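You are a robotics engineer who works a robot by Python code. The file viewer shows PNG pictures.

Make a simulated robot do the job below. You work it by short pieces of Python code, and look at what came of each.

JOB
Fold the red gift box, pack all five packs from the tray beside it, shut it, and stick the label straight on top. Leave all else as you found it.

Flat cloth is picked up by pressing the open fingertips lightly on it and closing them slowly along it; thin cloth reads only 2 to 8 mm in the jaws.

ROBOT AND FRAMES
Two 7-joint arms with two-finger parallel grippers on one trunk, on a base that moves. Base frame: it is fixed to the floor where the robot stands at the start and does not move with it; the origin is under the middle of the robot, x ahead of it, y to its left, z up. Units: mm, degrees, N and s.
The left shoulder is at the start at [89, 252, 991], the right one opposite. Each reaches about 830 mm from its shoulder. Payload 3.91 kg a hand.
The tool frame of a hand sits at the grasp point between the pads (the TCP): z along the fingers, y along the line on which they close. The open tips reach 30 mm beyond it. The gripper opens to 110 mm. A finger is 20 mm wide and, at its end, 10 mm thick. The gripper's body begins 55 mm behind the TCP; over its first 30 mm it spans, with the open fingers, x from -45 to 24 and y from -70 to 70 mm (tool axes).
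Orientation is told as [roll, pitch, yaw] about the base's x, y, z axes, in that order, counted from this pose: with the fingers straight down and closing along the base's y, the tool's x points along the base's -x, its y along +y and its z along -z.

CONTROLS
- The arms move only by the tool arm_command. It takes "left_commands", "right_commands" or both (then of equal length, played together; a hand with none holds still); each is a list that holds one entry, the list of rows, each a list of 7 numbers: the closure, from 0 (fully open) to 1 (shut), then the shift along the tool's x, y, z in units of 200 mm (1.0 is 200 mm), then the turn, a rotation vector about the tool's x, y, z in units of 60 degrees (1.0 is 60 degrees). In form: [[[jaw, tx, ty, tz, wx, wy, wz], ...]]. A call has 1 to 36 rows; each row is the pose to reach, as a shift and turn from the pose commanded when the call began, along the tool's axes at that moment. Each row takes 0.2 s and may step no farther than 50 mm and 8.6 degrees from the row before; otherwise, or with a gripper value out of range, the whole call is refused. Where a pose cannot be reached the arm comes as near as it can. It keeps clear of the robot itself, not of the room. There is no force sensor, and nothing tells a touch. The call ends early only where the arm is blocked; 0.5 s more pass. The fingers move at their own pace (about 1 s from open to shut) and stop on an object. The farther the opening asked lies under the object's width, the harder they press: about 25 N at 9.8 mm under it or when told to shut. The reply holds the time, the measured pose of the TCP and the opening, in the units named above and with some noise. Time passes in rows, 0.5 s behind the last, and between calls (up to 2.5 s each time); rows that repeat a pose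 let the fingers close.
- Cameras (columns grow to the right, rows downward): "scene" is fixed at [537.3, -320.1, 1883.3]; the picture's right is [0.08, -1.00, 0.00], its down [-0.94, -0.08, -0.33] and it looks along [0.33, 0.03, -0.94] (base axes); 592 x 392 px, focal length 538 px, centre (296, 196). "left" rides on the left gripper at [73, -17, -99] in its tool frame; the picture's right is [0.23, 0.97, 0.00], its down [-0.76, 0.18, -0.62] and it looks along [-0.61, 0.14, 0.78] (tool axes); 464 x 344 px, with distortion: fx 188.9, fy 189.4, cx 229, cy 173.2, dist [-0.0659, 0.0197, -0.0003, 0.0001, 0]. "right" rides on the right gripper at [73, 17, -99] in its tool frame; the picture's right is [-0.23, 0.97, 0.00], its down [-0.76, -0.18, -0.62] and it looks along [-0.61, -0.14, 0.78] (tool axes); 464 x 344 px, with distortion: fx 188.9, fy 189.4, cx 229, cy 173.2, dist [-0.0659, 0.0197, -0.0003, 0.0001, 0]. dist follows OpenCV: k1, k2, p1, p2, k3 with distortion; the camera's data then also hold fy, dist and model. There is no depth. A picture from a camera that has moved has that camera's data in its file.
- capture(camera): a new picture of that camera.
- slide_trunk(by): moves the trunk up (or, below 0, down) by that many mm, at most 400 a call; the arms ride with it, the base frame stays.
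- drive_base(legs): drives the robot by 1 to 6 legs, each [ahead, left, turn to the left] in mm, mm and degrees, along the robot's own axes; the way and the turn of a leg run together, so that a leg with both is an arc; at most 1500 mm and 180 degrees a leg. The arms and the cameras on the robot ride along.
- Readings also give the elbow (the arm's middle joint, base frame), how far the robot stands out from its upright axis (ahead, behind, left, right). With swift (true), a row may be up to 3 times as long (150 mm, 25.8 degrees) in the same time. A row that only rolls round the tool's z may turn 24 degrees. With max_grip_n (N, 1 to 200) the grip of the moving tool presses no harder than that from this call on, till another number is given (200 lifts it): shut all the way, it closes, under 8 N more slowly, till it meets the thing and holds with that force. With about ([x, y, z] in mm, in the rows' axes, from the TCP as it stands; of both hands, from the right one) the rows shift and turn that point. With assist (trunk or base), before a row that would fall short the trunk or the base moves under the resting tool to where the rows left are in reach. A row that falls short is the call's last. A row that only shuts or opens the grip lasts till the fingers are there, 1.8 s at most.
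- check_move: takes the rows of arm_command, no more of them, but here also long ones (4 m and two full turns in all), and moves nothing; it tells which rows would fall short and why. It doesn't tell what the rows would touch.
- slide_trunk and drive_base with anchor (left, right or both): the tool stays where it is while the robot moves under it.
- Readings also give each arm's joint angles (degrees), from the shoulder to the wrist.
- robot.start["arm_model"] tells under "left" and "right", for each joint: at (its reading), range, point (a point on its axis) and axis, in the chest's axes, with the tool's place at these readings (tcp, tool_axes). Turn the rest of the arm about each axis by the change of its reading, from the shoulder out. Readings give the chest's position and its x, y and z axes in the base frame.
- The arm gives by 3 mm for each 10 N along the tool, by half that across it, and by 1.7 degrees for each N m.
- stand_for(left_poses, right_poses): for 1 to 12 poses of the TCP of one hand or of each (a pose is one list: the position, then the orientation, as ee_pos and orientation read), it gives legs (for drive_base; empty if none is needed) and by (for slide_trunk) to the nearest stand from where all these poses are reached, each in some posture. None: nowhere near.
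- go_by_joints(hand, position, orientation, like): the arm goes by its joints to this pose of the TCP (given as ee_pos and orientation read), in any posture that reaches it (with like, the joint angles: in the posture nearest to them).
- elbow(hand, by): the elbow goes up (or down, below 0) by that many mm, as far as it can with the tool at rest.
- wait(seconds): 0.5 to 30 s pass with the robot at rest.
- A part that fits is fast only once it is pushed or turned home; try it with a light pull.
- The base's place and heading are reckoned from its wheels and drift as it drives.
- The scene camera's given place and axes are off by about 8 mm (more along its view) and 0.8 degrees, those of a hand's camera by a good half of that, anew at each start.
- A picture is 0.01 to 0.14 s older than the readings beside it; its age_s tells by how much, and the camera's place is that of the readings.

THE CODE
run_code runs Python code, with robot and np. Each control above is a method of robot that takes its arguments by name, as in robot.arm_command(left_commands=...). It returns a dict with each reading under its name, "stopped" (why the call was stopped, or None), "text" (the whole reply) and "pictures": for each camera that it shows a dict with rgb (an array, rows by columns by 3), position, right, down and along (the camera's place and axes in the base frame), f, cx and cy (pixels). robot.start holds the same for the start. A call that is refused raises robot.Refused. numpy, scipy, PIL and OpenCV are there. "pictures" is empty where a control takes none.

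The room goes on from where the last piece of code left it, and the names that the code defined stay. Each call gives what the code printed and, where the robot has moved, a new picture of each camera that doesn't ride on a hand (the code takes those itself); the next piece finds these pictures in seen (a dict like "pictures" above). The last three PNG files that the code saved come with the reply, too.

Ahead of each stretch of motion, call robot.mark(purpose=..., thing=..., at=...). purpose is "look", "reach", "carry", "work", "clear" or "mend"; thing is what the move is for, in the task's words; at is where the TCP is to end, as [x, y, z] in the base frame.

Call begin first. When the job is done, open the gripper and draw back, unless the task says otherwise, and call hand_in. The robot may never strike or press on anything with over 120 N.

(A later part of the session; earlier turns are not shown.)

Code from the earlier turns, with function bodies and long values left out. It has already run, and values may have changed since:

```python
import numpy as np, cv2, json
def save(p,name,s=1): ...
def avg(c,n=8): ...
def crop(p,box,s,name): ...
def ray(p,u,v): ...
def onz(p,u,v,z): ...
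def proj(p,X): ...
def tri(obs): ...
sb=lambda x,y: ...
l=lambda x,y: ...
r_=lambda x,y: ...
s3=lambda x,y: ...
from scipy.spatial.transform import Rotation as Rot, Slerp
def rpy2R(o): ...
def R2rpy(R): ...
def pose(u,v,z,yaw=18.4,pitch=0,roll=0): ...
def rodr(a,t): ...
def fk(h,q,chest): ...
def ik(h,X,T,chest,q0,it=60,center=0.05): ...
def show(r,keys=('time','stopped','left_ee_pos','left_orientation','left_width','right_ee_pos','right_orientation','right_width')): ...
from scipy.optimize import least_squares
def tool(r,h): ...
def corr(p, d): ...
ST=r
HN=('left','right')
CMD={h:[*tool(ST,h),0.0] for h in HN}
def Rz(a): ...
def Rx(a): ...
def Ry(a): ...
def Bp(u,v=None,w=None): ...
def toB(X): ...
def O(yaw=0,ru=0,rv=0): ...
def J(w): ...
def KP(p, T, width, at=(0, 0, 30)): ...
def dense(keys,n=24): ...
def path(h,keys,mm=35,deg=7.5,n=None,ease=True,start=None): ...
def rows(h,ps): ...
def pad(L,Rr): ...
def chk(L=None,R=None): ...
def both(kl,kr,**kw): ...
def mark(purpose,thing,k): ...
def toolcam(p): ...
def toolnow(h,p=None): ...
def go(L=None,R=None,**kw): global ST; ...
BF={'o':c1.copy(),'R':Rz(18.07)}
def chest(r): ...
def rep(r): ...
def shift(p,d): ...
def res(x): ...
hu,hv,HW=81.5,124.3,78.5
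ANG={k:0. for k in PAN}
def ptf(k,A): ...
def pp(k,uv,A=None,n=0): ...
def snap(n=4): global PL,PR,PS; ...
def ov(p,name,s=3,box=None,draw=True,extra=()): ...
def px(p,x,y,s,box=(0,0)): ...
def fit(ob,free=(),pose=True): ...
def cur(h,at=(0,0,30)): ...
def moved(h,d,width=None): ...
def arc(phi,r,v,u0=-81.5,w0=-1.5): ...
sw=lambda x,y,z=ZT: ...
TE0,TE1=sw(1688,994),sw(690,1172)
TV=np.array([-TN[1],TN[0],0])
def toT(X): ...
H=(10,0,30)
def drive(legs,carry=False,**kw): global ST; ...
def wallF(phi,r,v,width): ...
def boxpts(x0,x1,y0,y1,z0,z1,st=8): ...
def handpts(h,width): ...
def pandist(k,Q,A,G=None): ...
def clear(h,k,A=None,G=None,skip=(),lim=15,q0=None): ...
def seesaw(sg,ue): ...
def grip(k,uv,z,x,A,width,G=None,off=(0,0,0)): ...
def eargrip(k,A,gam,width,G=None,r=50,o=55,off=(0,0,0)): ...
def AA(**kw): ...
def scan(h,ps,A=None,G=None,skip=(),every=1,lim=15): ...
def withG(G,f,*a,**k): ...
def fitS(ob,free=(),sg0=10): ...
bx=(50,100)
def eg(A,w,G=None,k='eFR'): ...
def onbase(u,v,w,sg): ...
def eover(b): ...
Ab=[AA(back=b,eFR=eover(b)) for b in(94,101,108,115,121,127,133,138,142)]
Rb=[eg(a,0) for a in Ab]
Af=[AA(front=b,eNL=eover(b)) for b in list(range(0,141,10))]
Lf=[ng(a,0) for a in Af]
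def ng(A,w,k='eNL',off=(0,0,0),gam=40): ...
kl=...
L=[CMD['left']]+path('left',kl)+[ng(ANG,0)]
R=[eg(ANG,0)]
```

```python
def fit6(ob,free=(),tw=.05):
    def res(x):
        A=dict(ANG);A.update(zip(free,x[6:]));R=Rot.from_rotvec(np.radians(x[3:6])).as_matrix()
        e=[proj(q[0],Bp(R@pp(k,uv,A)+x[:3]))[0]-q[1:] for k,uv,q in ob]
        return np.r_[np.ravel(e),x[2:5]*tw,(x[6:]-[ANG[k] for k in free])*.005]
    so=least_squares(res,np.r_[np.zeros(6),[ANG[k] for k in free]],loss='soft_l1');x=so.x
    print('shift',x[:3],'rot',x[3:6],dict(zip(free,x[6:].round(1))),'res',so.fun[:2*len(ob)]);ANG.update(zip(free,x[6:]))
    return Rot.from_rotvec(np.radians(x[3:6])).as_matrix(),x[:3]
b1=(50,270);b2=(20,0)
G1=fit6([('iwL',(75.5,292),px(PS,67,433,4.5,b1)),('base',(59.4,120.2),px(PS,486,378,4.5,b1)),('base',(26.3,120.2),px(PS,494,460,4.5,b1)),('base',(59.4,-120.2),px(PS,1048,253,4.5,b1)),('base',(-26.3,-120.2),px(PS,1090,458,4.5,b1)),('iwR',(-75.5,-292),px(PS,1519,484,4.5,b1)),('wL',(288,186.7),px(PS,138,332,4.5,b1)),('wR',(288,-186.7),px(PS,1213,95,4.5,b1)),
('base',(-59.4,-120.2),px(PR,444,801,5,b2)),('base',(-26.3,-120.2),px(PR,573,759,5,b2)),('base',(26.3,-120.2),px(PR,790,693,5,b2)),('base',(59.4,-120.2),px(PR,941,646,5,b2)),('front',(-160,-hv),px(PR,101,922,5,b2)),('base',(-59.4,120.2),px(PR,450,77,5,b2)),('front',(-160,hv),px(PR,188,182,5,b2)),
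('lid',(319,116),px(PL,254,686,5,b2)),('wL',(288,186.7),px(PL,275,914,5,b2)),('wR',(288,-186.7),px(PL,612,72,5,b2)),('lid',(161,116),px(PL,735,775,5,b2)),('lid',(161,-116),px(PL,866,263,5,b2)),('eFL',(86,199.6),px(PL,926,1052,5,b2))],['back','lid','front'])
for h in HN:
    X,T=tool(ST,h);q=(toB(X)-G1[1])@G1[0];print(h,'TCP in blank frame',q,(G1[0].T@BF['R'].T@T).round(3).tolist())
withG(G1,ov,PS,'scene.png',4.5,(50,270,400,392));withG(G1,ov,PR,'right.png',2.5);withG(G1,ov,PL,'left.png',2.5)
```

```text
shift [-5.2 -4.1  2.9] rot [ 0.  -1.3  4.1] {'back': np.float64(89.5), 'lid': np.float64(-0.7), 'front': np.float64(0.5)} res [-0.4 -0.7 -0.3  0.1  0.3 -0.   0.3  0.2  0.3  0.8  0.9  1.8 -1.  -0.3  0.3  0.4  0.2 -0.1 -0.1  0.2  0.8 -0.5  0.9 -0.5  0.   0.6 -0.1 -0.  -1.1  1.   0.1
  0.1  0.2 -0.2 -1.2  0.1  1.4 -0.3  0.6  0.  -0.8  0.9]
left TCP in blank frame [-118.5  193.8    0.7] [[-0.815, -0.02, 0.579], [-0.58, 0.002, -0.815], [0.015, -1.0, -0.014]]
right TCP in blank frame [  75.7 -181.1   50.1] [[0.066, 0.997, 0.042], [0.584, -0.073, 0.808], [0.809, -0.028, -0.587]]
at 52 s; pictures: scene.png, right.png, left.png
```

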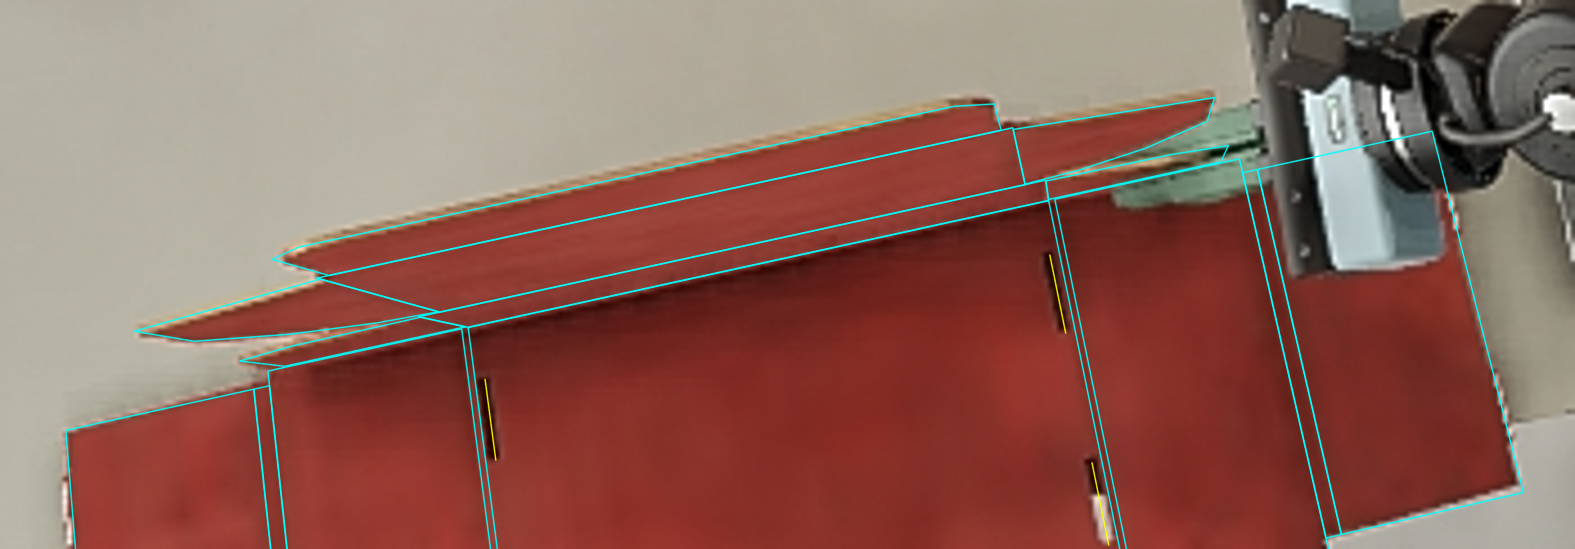

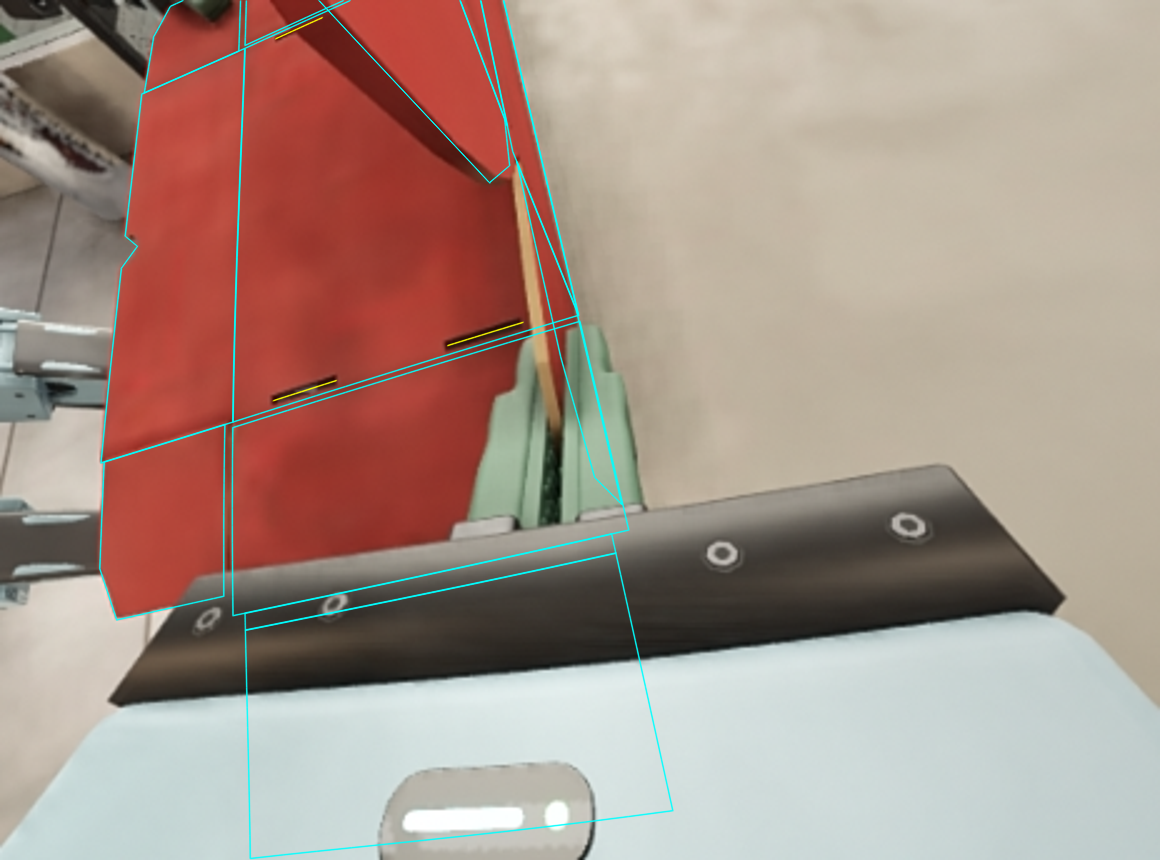

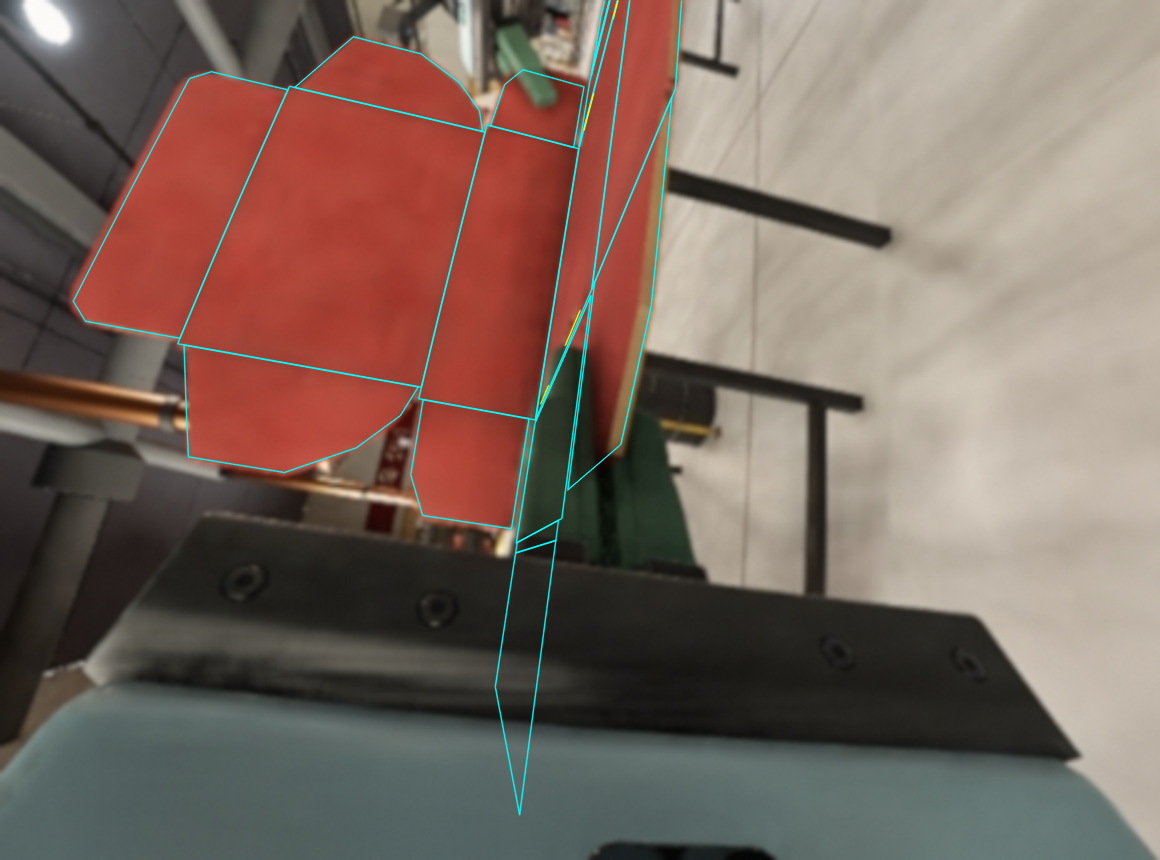

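```python
BF['o']=Bp(-5.2,-4.1,0);BF['R']=Rz(12.37+4.1)
ANG.update(back=90,lid=0,front=0,eFR=4)
def eg(A,w,G=None,k='eFR'): return eargrip(k,A,36,w,G,r=51,o=57)
def eover(b): return -np.clip((b-105)*.85,0,40)
bs=(90,96,103,110,116,122,128,134,139,143,143,137,130,123,116,109,102,95,90)
Ab=[AA(back=b,eFR=eover(b)+(2 if i==0 else 0)) for i,b in enumerate(bs)]
Rb=[eg(a,0) for a in Ab]
print(toB(Rb[0][0]),toB(CMD['right'][0]))
scan('right',Rb[:10],Ab,skip=['eFR'],lim=12)
print(clear('left',CMD['left'],Ab[9],skip=['eNL'],lim=30));chk(None,Rb)
```

```text
[  81.  -181.3   51. ] [  75.3 -183.1   54. ]
r 0 {'cam-wR': 12} q[ 80  55 -61  93 -63  59 -68] err0 mg51
r 1 {'cam-wR': 12} q[ 78  56 -60  96 -64  56 -73] err0 mg48
r 2 {'cam-wR': 12} q[ 76  58 -59 100 -66  50 -77] err0 mg44
r 3 {} q[ 74  59 -58 101 -68  49 -84] err0 mg43
r 4 {} q[ 75  58 -58 101 -69  50 -90] err0 mg43
r 5 {} q[ 75  58 -57 102 -71  51 -95] err0 mg42
r 6 {} q[  75   58  -58  104  -75   51 -100] err0 mg40
r 7 {} q[  76   59  -58  106  -79   51 -103] err0 mg38
r 8 {} q[  77   59  -59  108  -83   51 -104] err0 mg36
r 9 {} q[  78   59  -60  110  -87   50 -105] err0 mg34
{'fin-swL': 10}
CHECK every row is in reach
at 52 s; pictures: scene
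```

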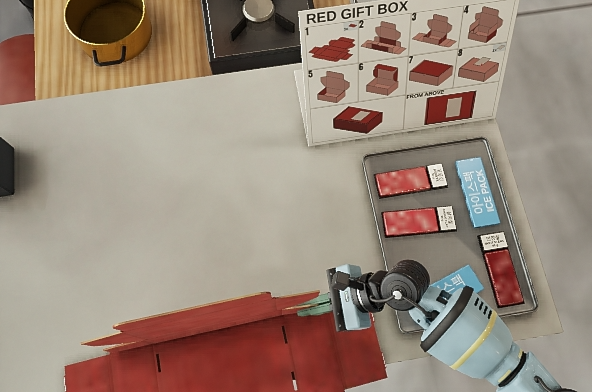

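```python
R=Rb+[eg(Ab[-1],30)]
mark('work','back wall of the box',R[-1]);go(None,R);snap()
ANG.update(eFR=0)
ov(PS,'scene.png',3,(50,100,450,392));ov(PR,'right.png',2.5);ov(PL,'left.png',2.5)
```

```text
Traceback (most recent call last):
  File "code46", line 3, in <module>
    mark('work','back wall of the box',R[-1]);go(None,R);snap()
                                              ~~^^^^^^^^
  File "code16", line 21, in go
    r=robot.arm_command(**{h+'_commands':rows(h,p[i:i+36]) for h,p in o.items()},**kw);ST=r
Refused: row 13 steps farther than a row can; nothing moved
at 52 s; pictures: scene
```

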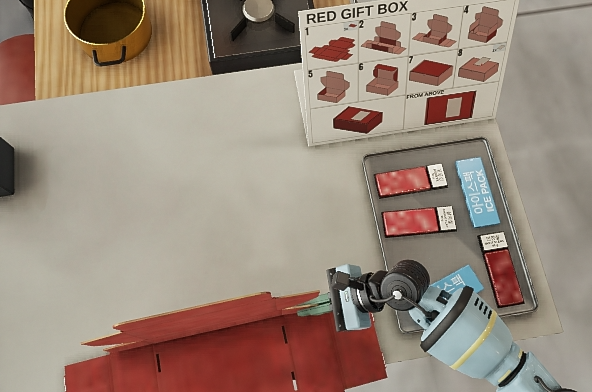

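```python
bs=(90,96,103,109,115,121,127,133,139,143,143,138,132,126,120,114,108,102,95,90)
Ab=[AA(back=b,eFR=eover(b)+(2 if i==0 else 0)) for i,b in enumerate(bs)]
R=[eg(a,0) for a in Ab]+[eg(Ab[-1],30)]
mark('work','back wall of the box',R[-1]);go(None,R);snap()
ANG.update(eFR=0)
ov(PS,'scene.png',3,(50,100,450,392));ov(PR,'right.png',2.5);ov(PL,'left.png',2.5)
```

```text
t 57.1 rows 21
left tip [-101.1  169.3    0.6] dev [-1.5  0.6  2.2] cam [-1.6 -0.6  2.2] fk [-0.5  0.7  2.5] ang [ 0.2  0.  -0.9] w 2.4 q [  68   70 -102  122   61   38   68]
right tip [  83.2 -157.    34.1] dev [ 0.1 -0.   0.7] cam [ 1.3 -0.1 -2.2] fk [0.5 0.4 0.6] ang [ 0.1 -0.  -0.4] w 30.6 q [ 80  54 -61  92 -62  60 -70]
at 57 s; pictures: scene, scene.png, right.png, left.png
```

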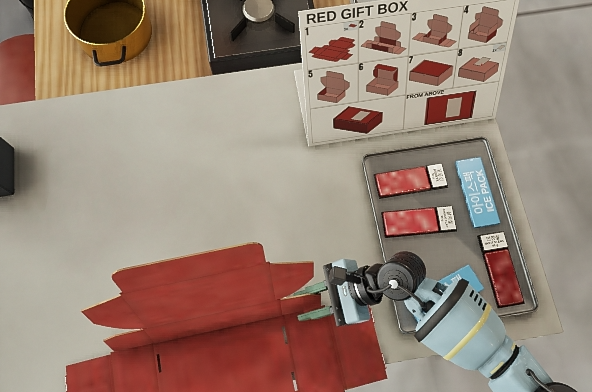

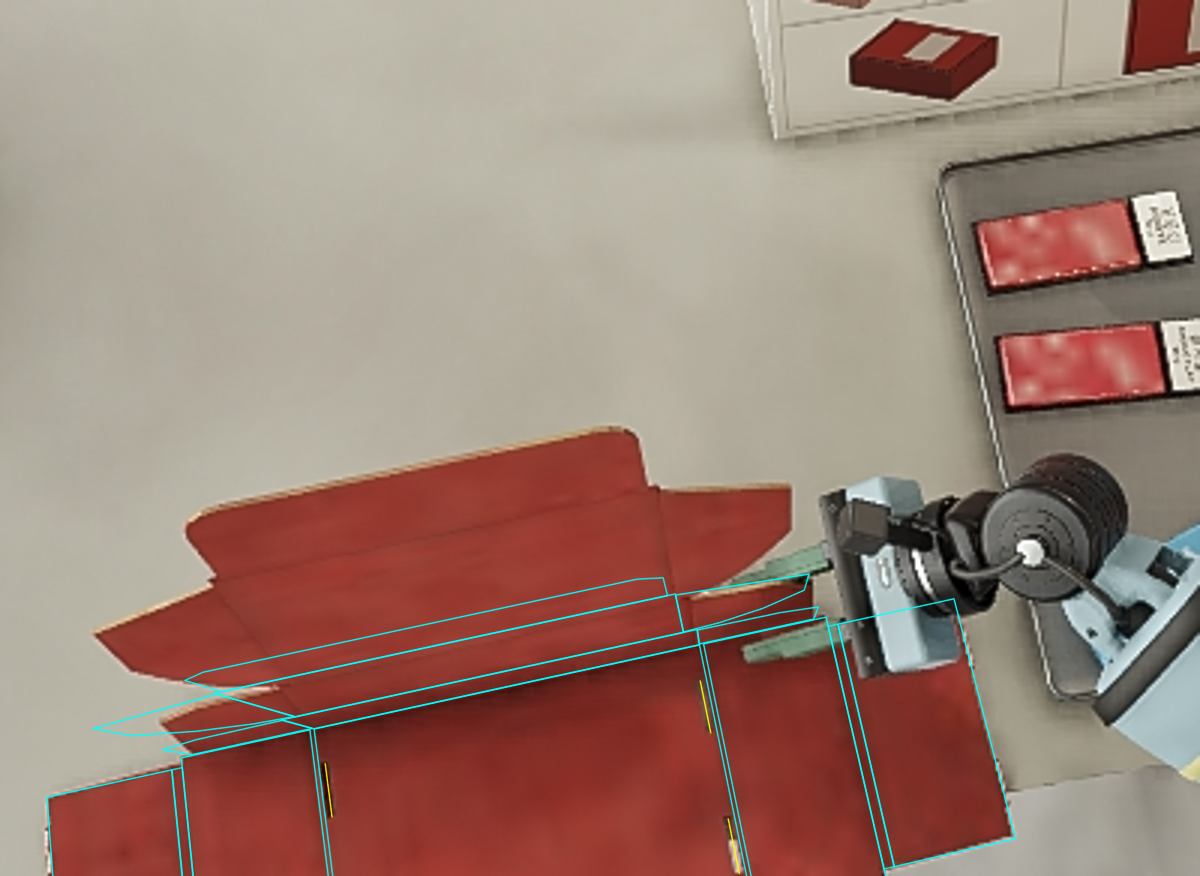

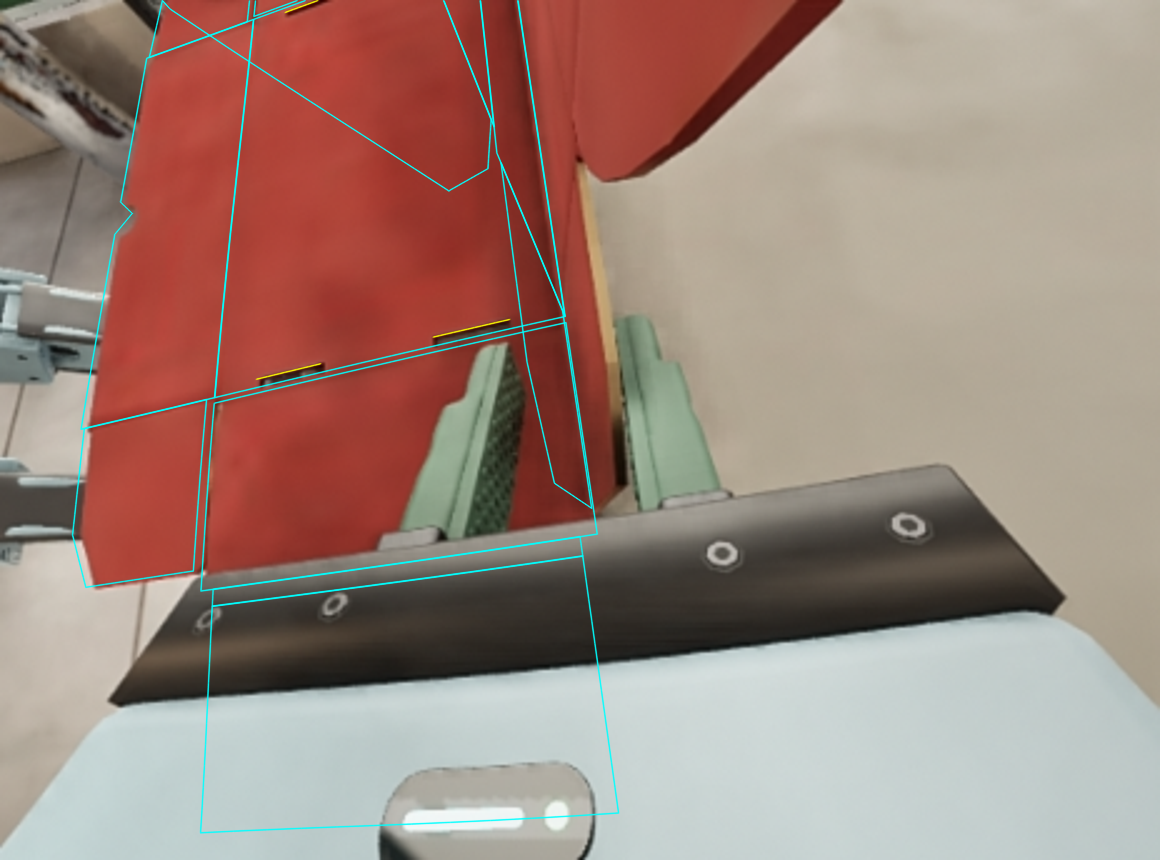

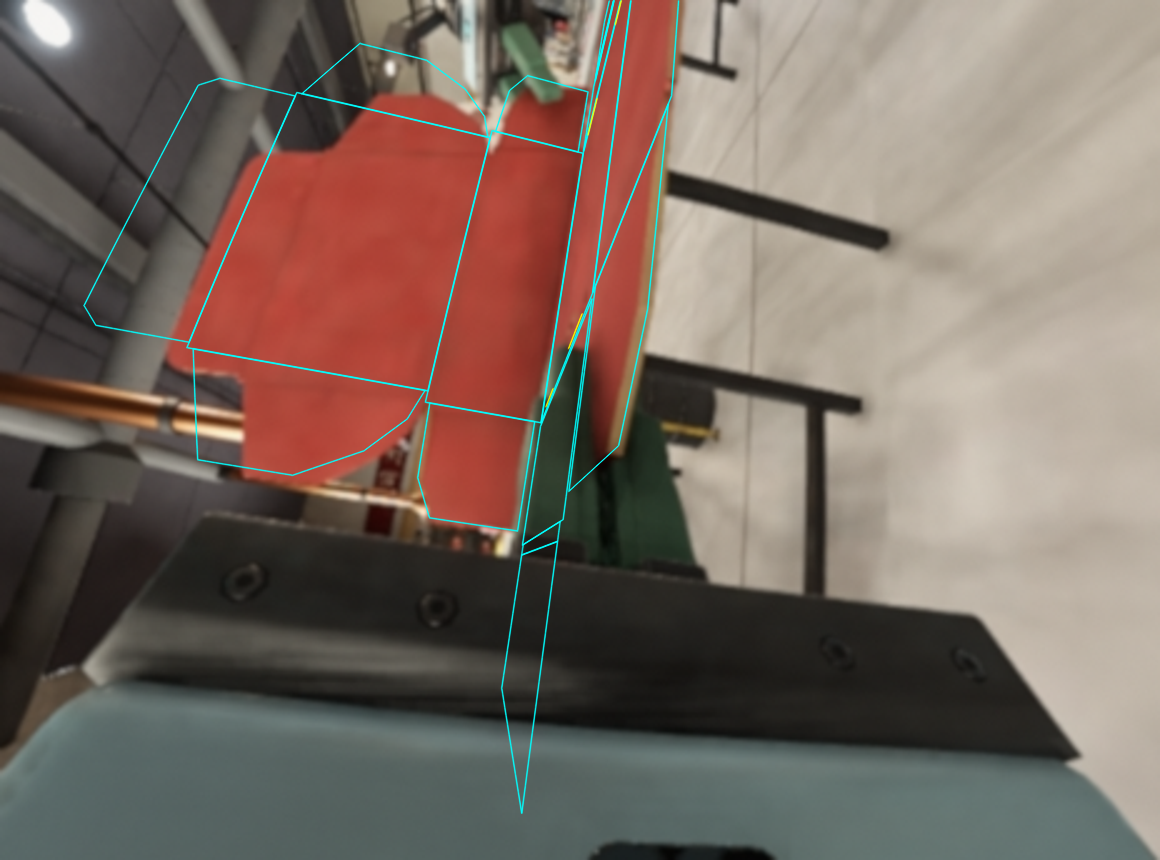

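```python
ANG.update(back=75)
fit([('wL',(288,186.7),px(PS,94,633,3,bx)),('wR',(288,-186.7),px(PS,790,488,3,bx)),('lid',(319,116),px(PS,209,581,3,bx)),('lid',(319,-116),px(PS,659,487,3,bx)),('eFL',(142.5,199.6),px(PS,160,721,3,bx)),('iwL',(75.5,292),px(PS,48,795,3,bx)),('iwR',(-75.5,-292),px(PS,1012,835,3,bx)),
('eFR',(158,-hv),px(PR,578,163,2.5)),('eFR',(142.5,-199.6),px(PR,615,487,2.5)),('eFR',(155,-175.5),px(PR,607,364,2.5)),('front',(-160,-hv),px(PR,88,430,2.5)),('base',(-59.4,-120.2),px(PR,259,382,2.5)),('base',(26.3,-120.2),px(PR,434,342,2.5)),('base',(59.4,120.2),px(PS,326,764,3,bx)),('wL',(288,186.7),px(PL,243,476,2.5)),('wR',(288,-186.7),px(PL,374,96,2.5))],['back','lid','eFR'])
print(clear('right',[*tool(ST,'right'),J(30.6)]))
ov(PR,'right.png',7,(180,40,320,220))
```

```text
moved [ 1.4 -2.3  0. ] turn -0.14 o [ 548.4 -195.3  803.2] yaw 16.33 {'back': np.float64(77.0), 'lid': np.float64(-0.5), 'eFR': np.float64(1.1)} res [-0.1 -0.2  0.9 -0.7  0.5  0.2 -0.   0.4  1.5  0.3  0.8 -0.9  2.   0.4  0.  -2.3  0.  -0.8 -0.2 -1.7 -2.5  0.9 -0.6  0.4  0.5 -0.3  0.7 -1.7  0.9 -1.5  1.5
 -0.6]
{'fin-eFR': 0, 'cam-wR': 13}
at 57 s; pictures: right.png
```

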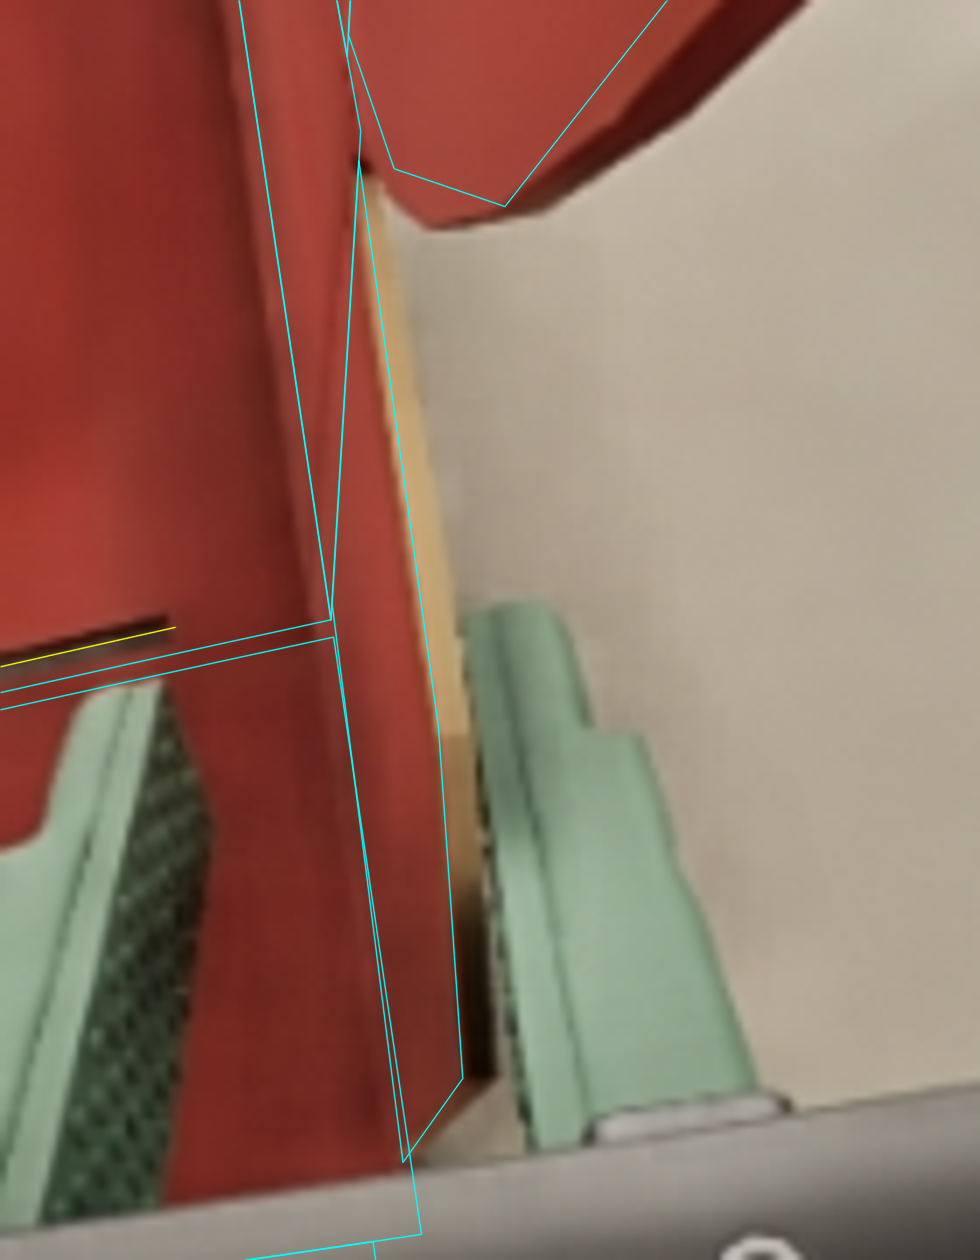

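```python
def recal(h,d): CMD[h][0]=CMD[h][0]+BF['R']@np.array(d,float)
recal('left',(-1.2,0.3,2.2))
Tr=CMD['right'][1];print((BF['R'].T@Tr).round(2))
sg=np.sign((BF['R'].T@Tr)[0,1])
def push(p,w,T=Tr,s=sg): return KP(p,T,w,(0,s*w/2,30))
way=[((97,-180,42),50,0,80),((63,-179,40),70,30,85),((44,-160,39),80,60,85),((33,-133,38),80,90,80),((36,-105,38),80,120,77),((53,-85,38),80,145,75),((72,-74,38),80,165,73)]
ks=[push(p,w) for p,w,e,b in way]
for k,(p,w,e,b) in zip(ks,way): print(p,clear('right',k,AA(back=b,eFR=e),lim=12))
kret=[push((45,-90,50),70),push((25,-150,85),60),KP((15,-100,110),O(-40,25,0),60),KP((22,-62,60),O(0),60)]
R1=path('right',ks,mm=18);R2=path('right',kret,start=ks[-1]);print(len(R1),len(R2))
scan('right',R2,AA(eFR=90),every=5)
print(toB(ng(ANG,0)[0]),toB(CMD['left'][0]))
chk(None,R1+R2)
```

```text
[[-0.   1.  -0. ]
 [ 0.6  0.   0.8]
 [ 0.8 -0.  -0.6]]
(97, -180, 42) {'fin-eFR': 2}
(63, -179, 40) {'fin-eFR': 2}
(44, -160, 39) {'fin-eFR': 2}
(33, -133, 38) {'fin-eFR': 0}
(36, -105, 38) {'fin-eFR': 0}
(53, -85, 38) {'fin-eFR': 0}
(72, -74, 38) {'fin-back': 5, 'fin-eFR': 0, 'body-wR': 5}
13 18
r 0 {'fin-eFR': 0, 'body-wR': 12} q[ 80  55 -66 110 -72  50 -53] err0 mg34
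r 1 {'fin-eFR': 0} q[ 80  60 -64 113 -69  51 -55] err0 mg31
r 2 {'fin-eFR': 7} q[ 79  65 -61 115 -64  53 -58] err0 mg29
r 4 {'fin-eFR': 13} q[ 84  64 -62 115 -68  60 -61] err0 mg29
r 5 {'fin-eFR': 11} q[ 87  61 -63 115 -72  63 -62] err0 mg29
r 10 {} q[105  49 -74 115 -85  76 -73] err0 mg29
r 13 {'fin-eFR': 11} q[114  40 -86 111 -87  80 -86] err0 mg33
r 14 {'fin-eFR': 8} q[116  37 -89 109 -88  81 -90] err0 mg34
r 15 {'fin-eFR': 11} q[118  33 -93 108 -88  82 -94] err0 mg33
r 16 {'fin-eFR': 13} q[120  30 -96 106 -89  82 -98] err0 mg33
r 17 {} q[ 121   28  -98  105  -90   83 -100] err0 mg32
[-135.5  180.3   -1.5] [-119.8  195.6    0.7]
CHECK every row is in reach
at 57 s; pictures: scene
```

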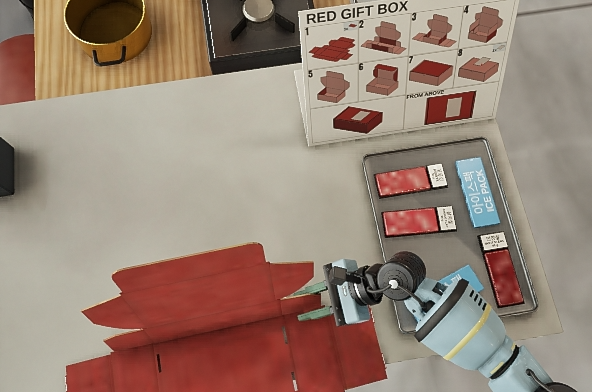

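```python
k0=[CMD['left'][0],CMD['left'][1],J(14)]
L=[k0]+path('left',[ng(ANG,14)],n=2,start=k0)+[ng(ANG,0)]
mark('reach','front wall of the box',L[-1]);go(L)
kret=[push((50,-84,43),76),push((12,-92,72),66),KP((5,-75,100),O(-50,30,0),60),KP((20,-62,85),O(0),60)]
R=path('right',ks,mm=18);R+=path('right',kret,start=ks[-1])
mark('work','far right ear of the box',ks[-1]);go(None,R);snap()
ANG.update(eFR=90)
ov(PS,'scene.png',3,(50,100,450,392));ov(PR,'right.png',2.5);ov(PL,'left.png',2.5)
```

```text
t 58.9 rows 4
left tip [-115.9  155.7   -2.1] dev [ 0.4 -1.6 -0.6] cam [ 1.3 -0.8  0.3] fk [ 1.9 -0.5  0.6] ang [ 0.2 -0.2 -0.2] w 2.5 q [  62   68 -100  125   72   40   54]
right tip [  82.3 -154.5   34.1] dev [ 0.1 -0.   0.7] cam [ 1.3 -0.2 -2.2] fk [ 0.1  0.8 -0. ] ang [-0.  -0.1 -0.5] w 30.4 q [ 80  54 -61  92 -62  60 -70]
t 65.4 rows 30
left tip [-116.1  156.1   -2. ] dev [ 0.2 -1.1 -0.4] cam [ 1.1 -0.4  0.4] fk [ 1.9 -0.1  0.5] ang [ 0.3 -0.2 -0.3] w 2.3 q [  62   68 -100  125   71   40   54]
right tip [ 21.2 -62.2  86.7] dev [ 1.3 -0.3  1.7] cam [ 0.7  0.4 -0.8] fk [1.  1.  0.7] ang [ 0.2  0.2 -0.3] w 59.5 q [ 110   28  -81  106  -95   97 -100]
at 65 s; pictures: scene, scene.png, right.png, left.png
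```

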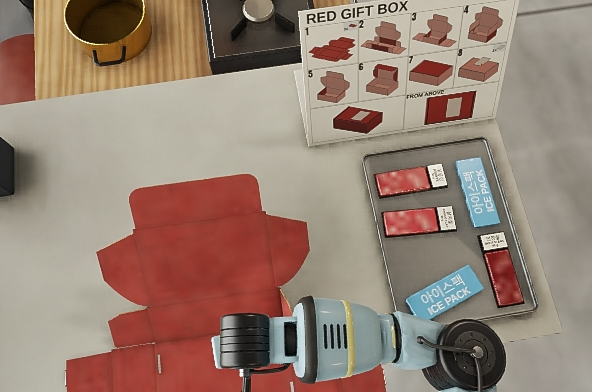

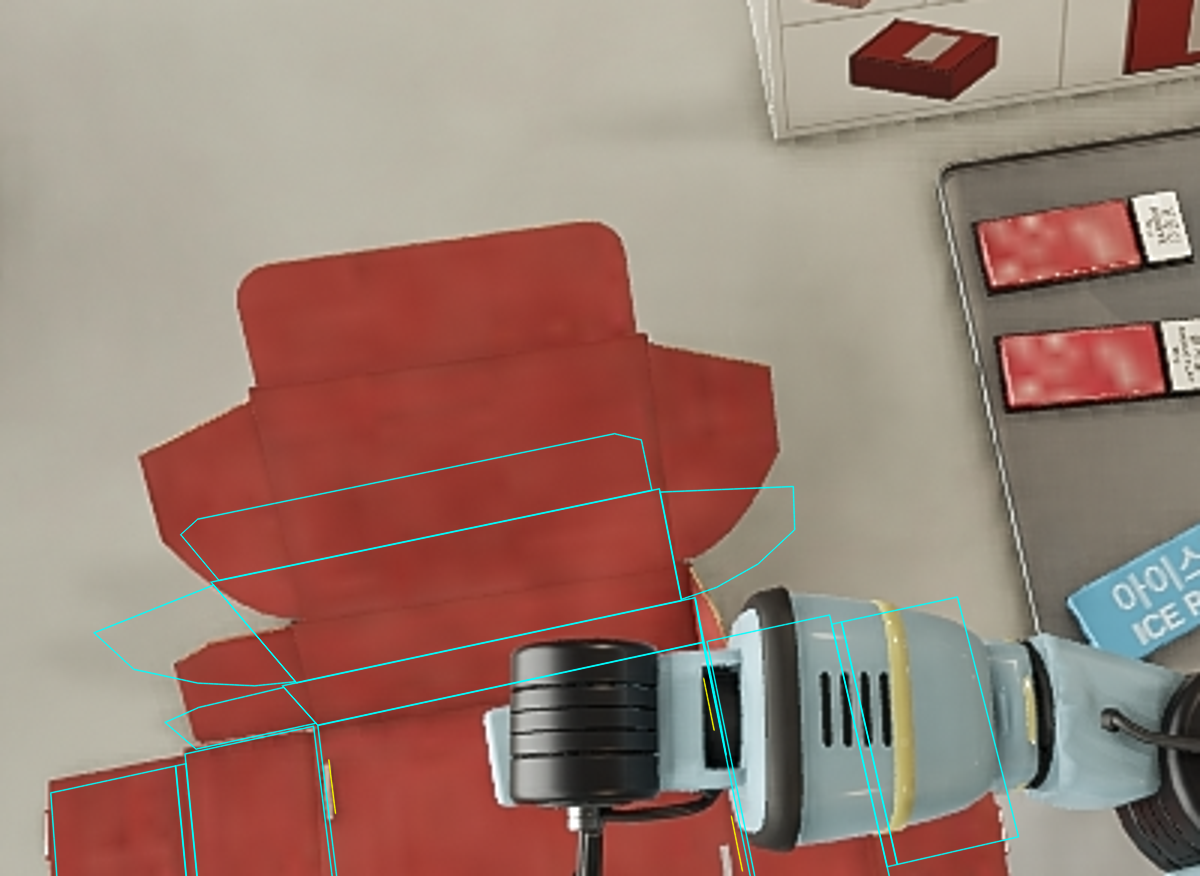

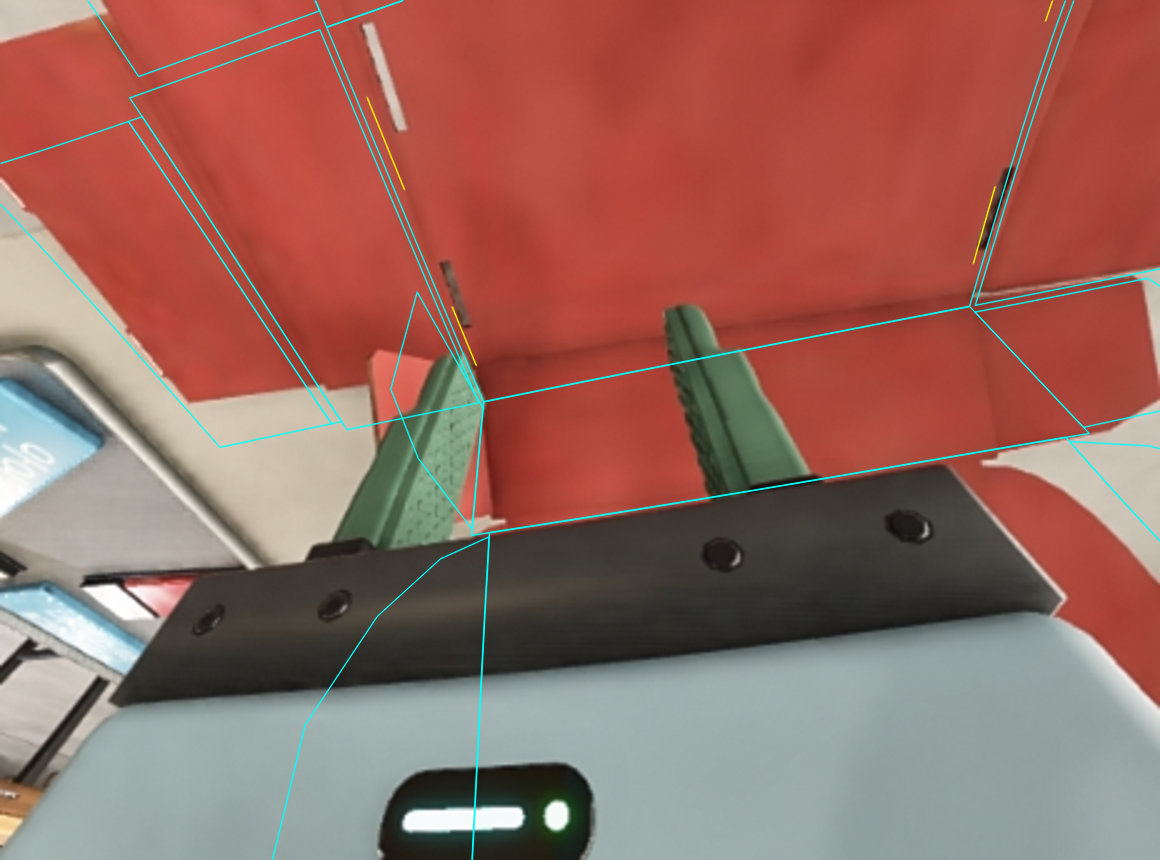

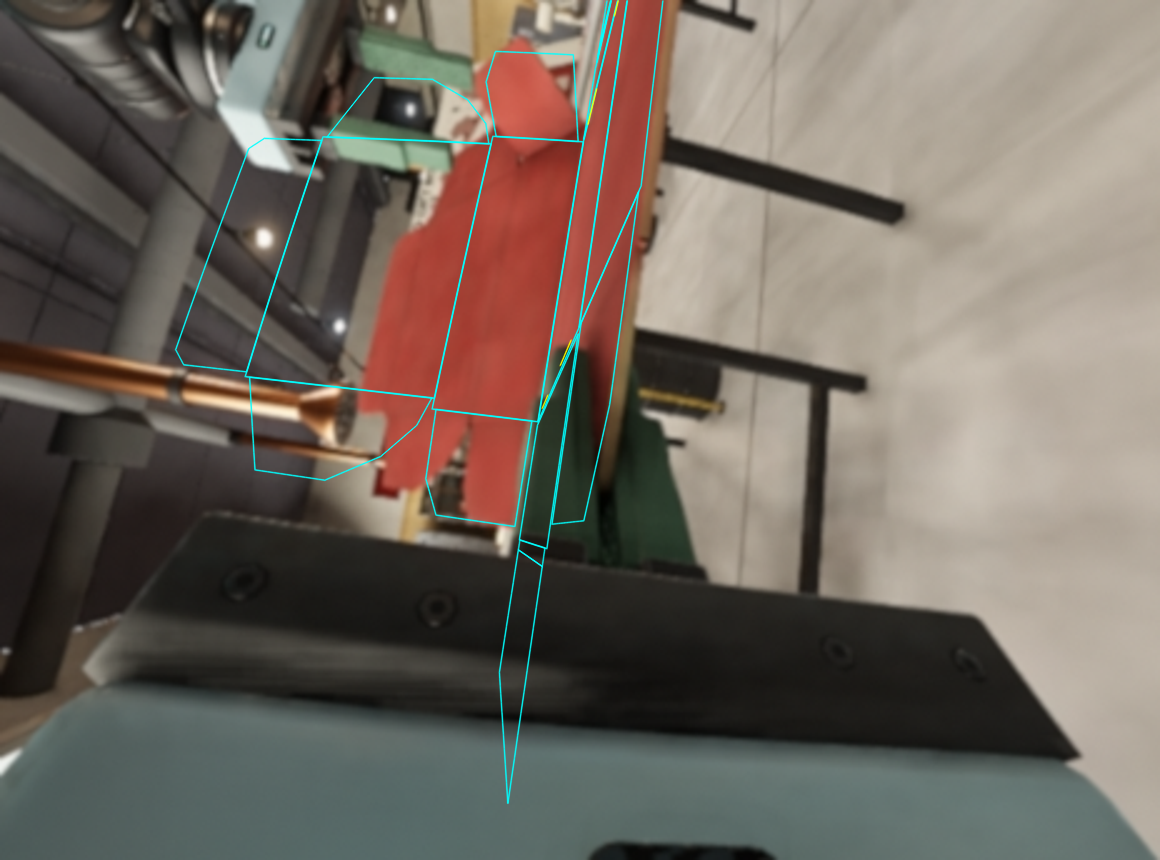

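```python
ANG.update(back=45,lid=-3,eFR=70)
fit([('wL',(288,186.7),px(PS,139,457,3,bx)),('wR',(288,-186.7),px(PS,770,367,3,bx)),('lid',(319,116),px(PS,248,388,3,bx)),('lid',(319,-116),px(PS,646,335,3,bx)),('eFL',(142.5,199.6),px(PS,173,664,3,bx)),('iwL',(75.5,292),px(PS,48,780,3,bx)),('back',(161,-hv),px(PS,689,560,3,bx)),
('base',(-59.4,-120.2),px(PR,367,24,2.5)),('base',(-26.3,-120.2),px(PR,402,130,2.5)),('base',(26.3,-120.2),px(PR,445,262,2.5)),('base',(59.4,-120.2),px(PR,465,326,2.5)),('base',(26.3,120.2),px(PR,1010,168,2.5)),('base',(59.4,120.2),px(PR,985,248,2.5)),('iwR',(75.5,-292),px(PR,188,402,2.5)),('iwR',(-75.5,-292),px(PR,-1,47,2.5))[:0] or ('eFL',(86,199.6),px(PR,1143,278,2.5)),
('eFR',(86,-199.6),px(PR,375,351,2.5)),('eFR',(86,-199.6),px(PL,521,37,2.5)),('eFR',(142.5,-199.6),px(PL,478,65,2.5)),('back',(161,-hv),px(PL,520,160,2.5)),('back',(161,hv),px(PL,470,415,2.5))],['back','lid','eFR'])
print('edge',toB(TE1+200*TV),toB(TE1-200*TV))
ov(PS,'scene.png',3,(50,100,450,392));ov(PR,'right.png',2.5);ov(PL,'left.png',2.5)
```

```text
moved [-12.7   6.5   0. ] turn -3.58 o [ 534.4 -192.7  803.2] yaw 12.75 {'back': np.float64(41.0), 'lid': np.float64(-2.8), 'eFR': np.float64(79.4)} res [-0.3 -0.5 -0.1 -0.2  0.1  0.7 -0.2 -0.1  0.   2.4 -0.1  1.3  1.   2.8 -0.2 -1.3 -0.1 -0.5  0.1  0.   0.8  1.1  0.2  0.6 -1.3  1.  -0.6  1.2  0.3  1.  -0.7
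  0.3  0.4  0.5 -2.2  4.5 -0.1 -0.5 -0.5  2.8]
edge [-25.1 193.9  -3. ] [ -17.2 -206.    -3. ]
at 65 s; pictures: scene.png, right.png, left.png
```

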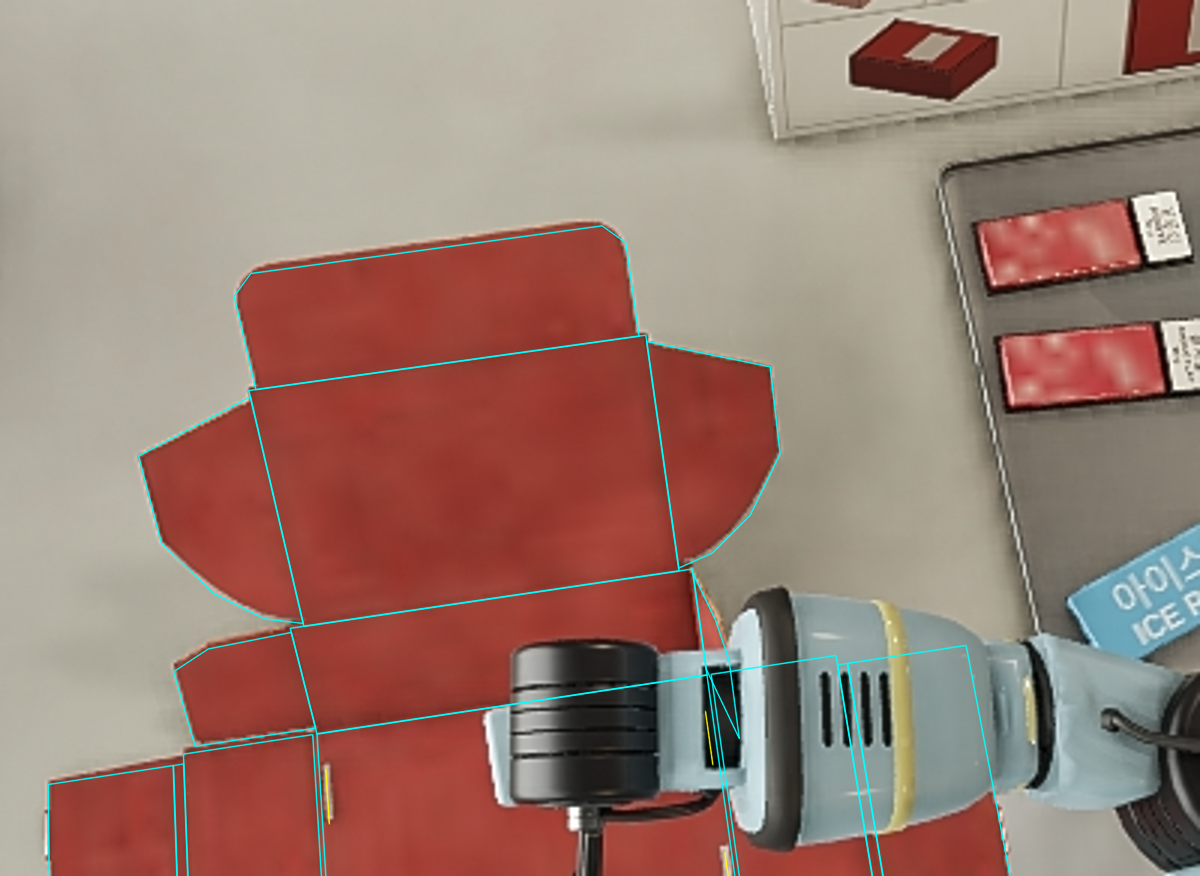

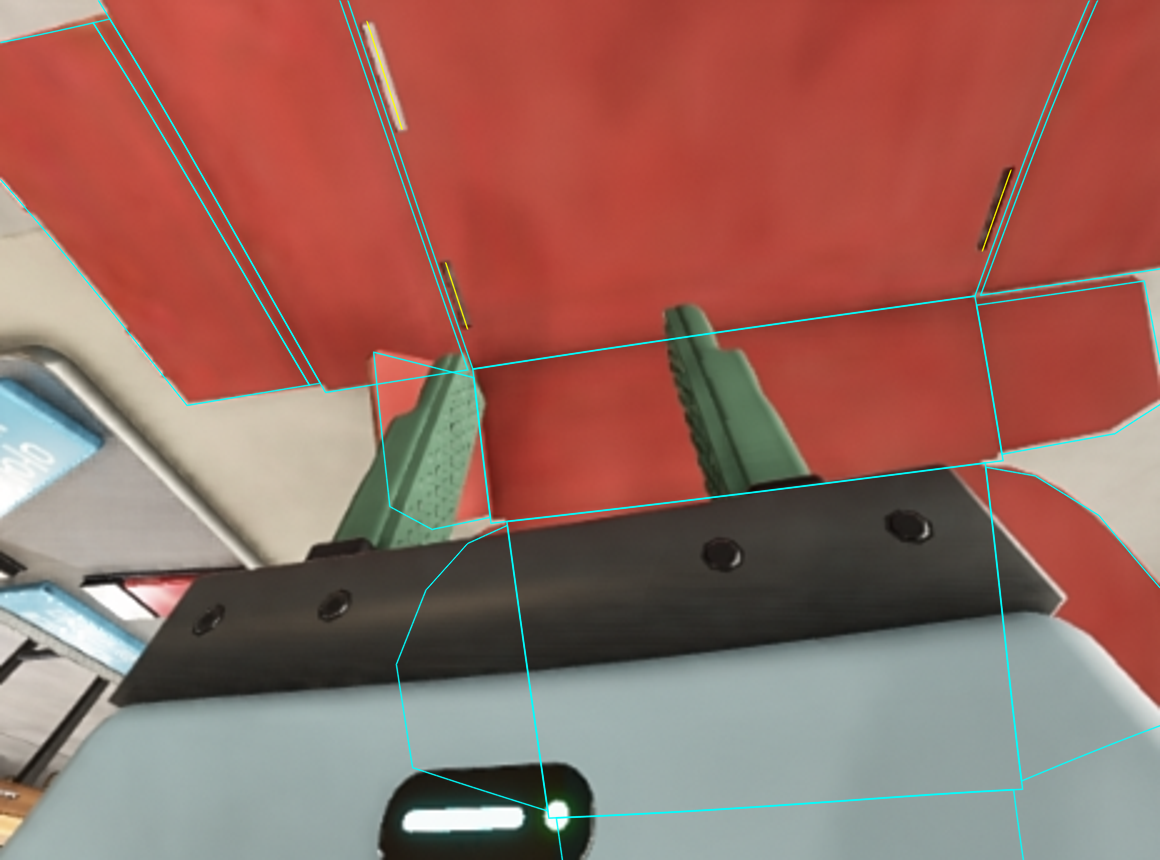

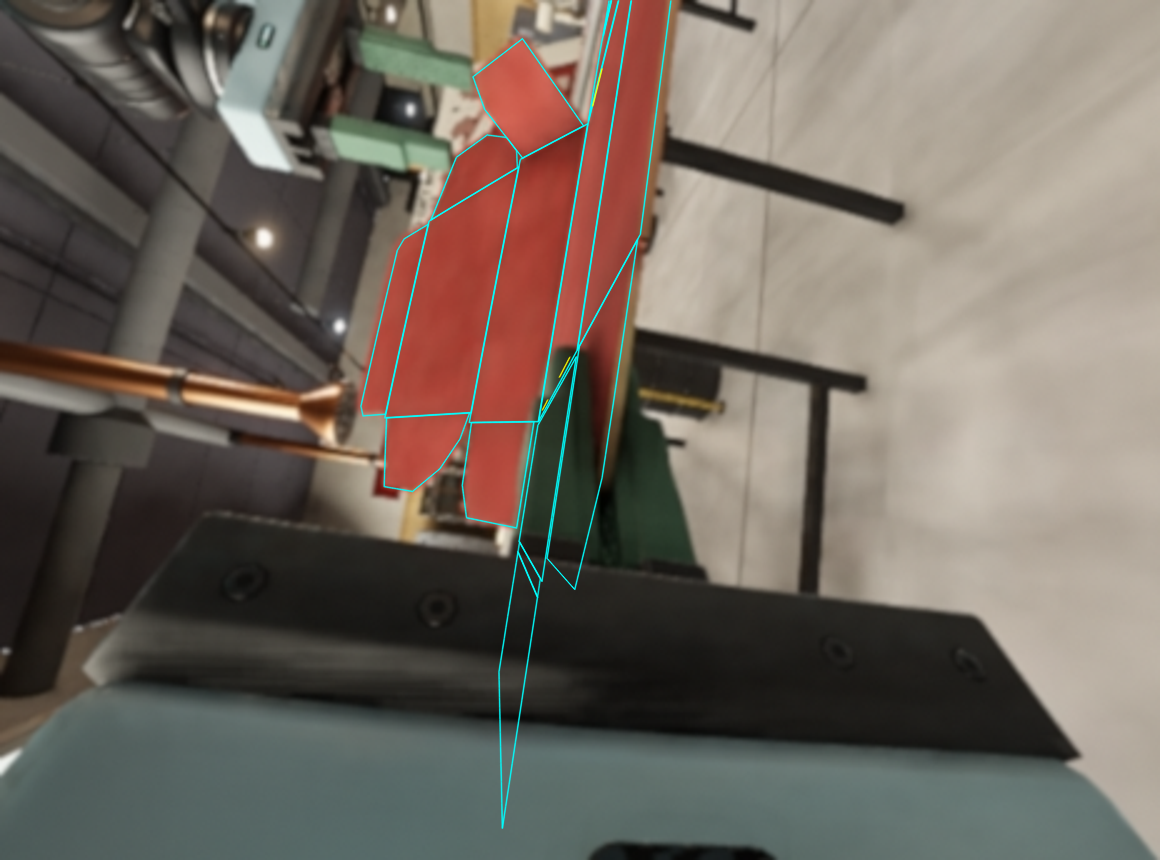

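```python
def topgrip(k,A,width,gam=80,rt=3.,ot=48.,off=(0,0,0)):
    su=1 if k[1]=='F' else -1;sv=1 if k[2]=='L' else -1;c_,s_=np.cos(np.radians(gam)),np.sin(np.radians(gam))
    return grip(k,(su*(hu+rt+30*s_),sv*(hv+ot+30*c_)),(-su*s_,-sv*c_),(-su*c_,sv*s_),A,width,None,off)
A1=AA(eFR=84)
kr=[moved('right',(8,-6,22),50),topgrip('eFR',A1,44,off=(0,0,-92)),topgrip('eFR',A1,44,off=(0,0,-50)),topgrip('eFR',AA(eFR=88),26)]
R=path('right',kr,mm=28);scan('right',R,every=4,lim=10)
As=[AA(back=b,eFR=90) for b in(41,46,53,60,67,74,81,87,90)]
R2=[topgrip('eFR',a,0) for a in As];scan('right',R2,As,skip=['eFR'],every=4,lim=10);chk(None,R+R2)
```

```text
r 0 {} q[ 122   29  -93  106  -87   88 -101] err0 mg27
r 3 {'fin-eFR': 10} q[ 127   27 -103   84  -65   90 -124] err0 mg25
r 4 {} q[ 129   23 -109   74  -56   94 -133] err0 mg21
r 8 {} q[ 125   19 -118   61  -44   99 -144] err0 mg16
r 9 {'fin-eFR': 5} q[ 122   21 -116   66  -48   97 -138] err0 mg18
r 10 {'fin-eFR': 1} q[ 121   22 -114   68  -50   96 -136] err0 mg19
r 0 {} q[ 121   21 -115   68  -49   96 -134] err0 mg19
r 4 {} q[ 118   34 -102   99  -80   82 -111] err0 mg33
r 7 {'fin-table': 7, 'fin-base': 4, 'fin-swR': 4} q[ 115   39 -101  116 -106   79  -94] err0 mg28
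r 8 {'fin-table': 4, 'fin-base': 1, 'fin-swR': 1} q[ 114   39 -101  118 -110   79  -92] err0 mg26
CHECK every row is in reach
at 65 s; pictures: scene
```

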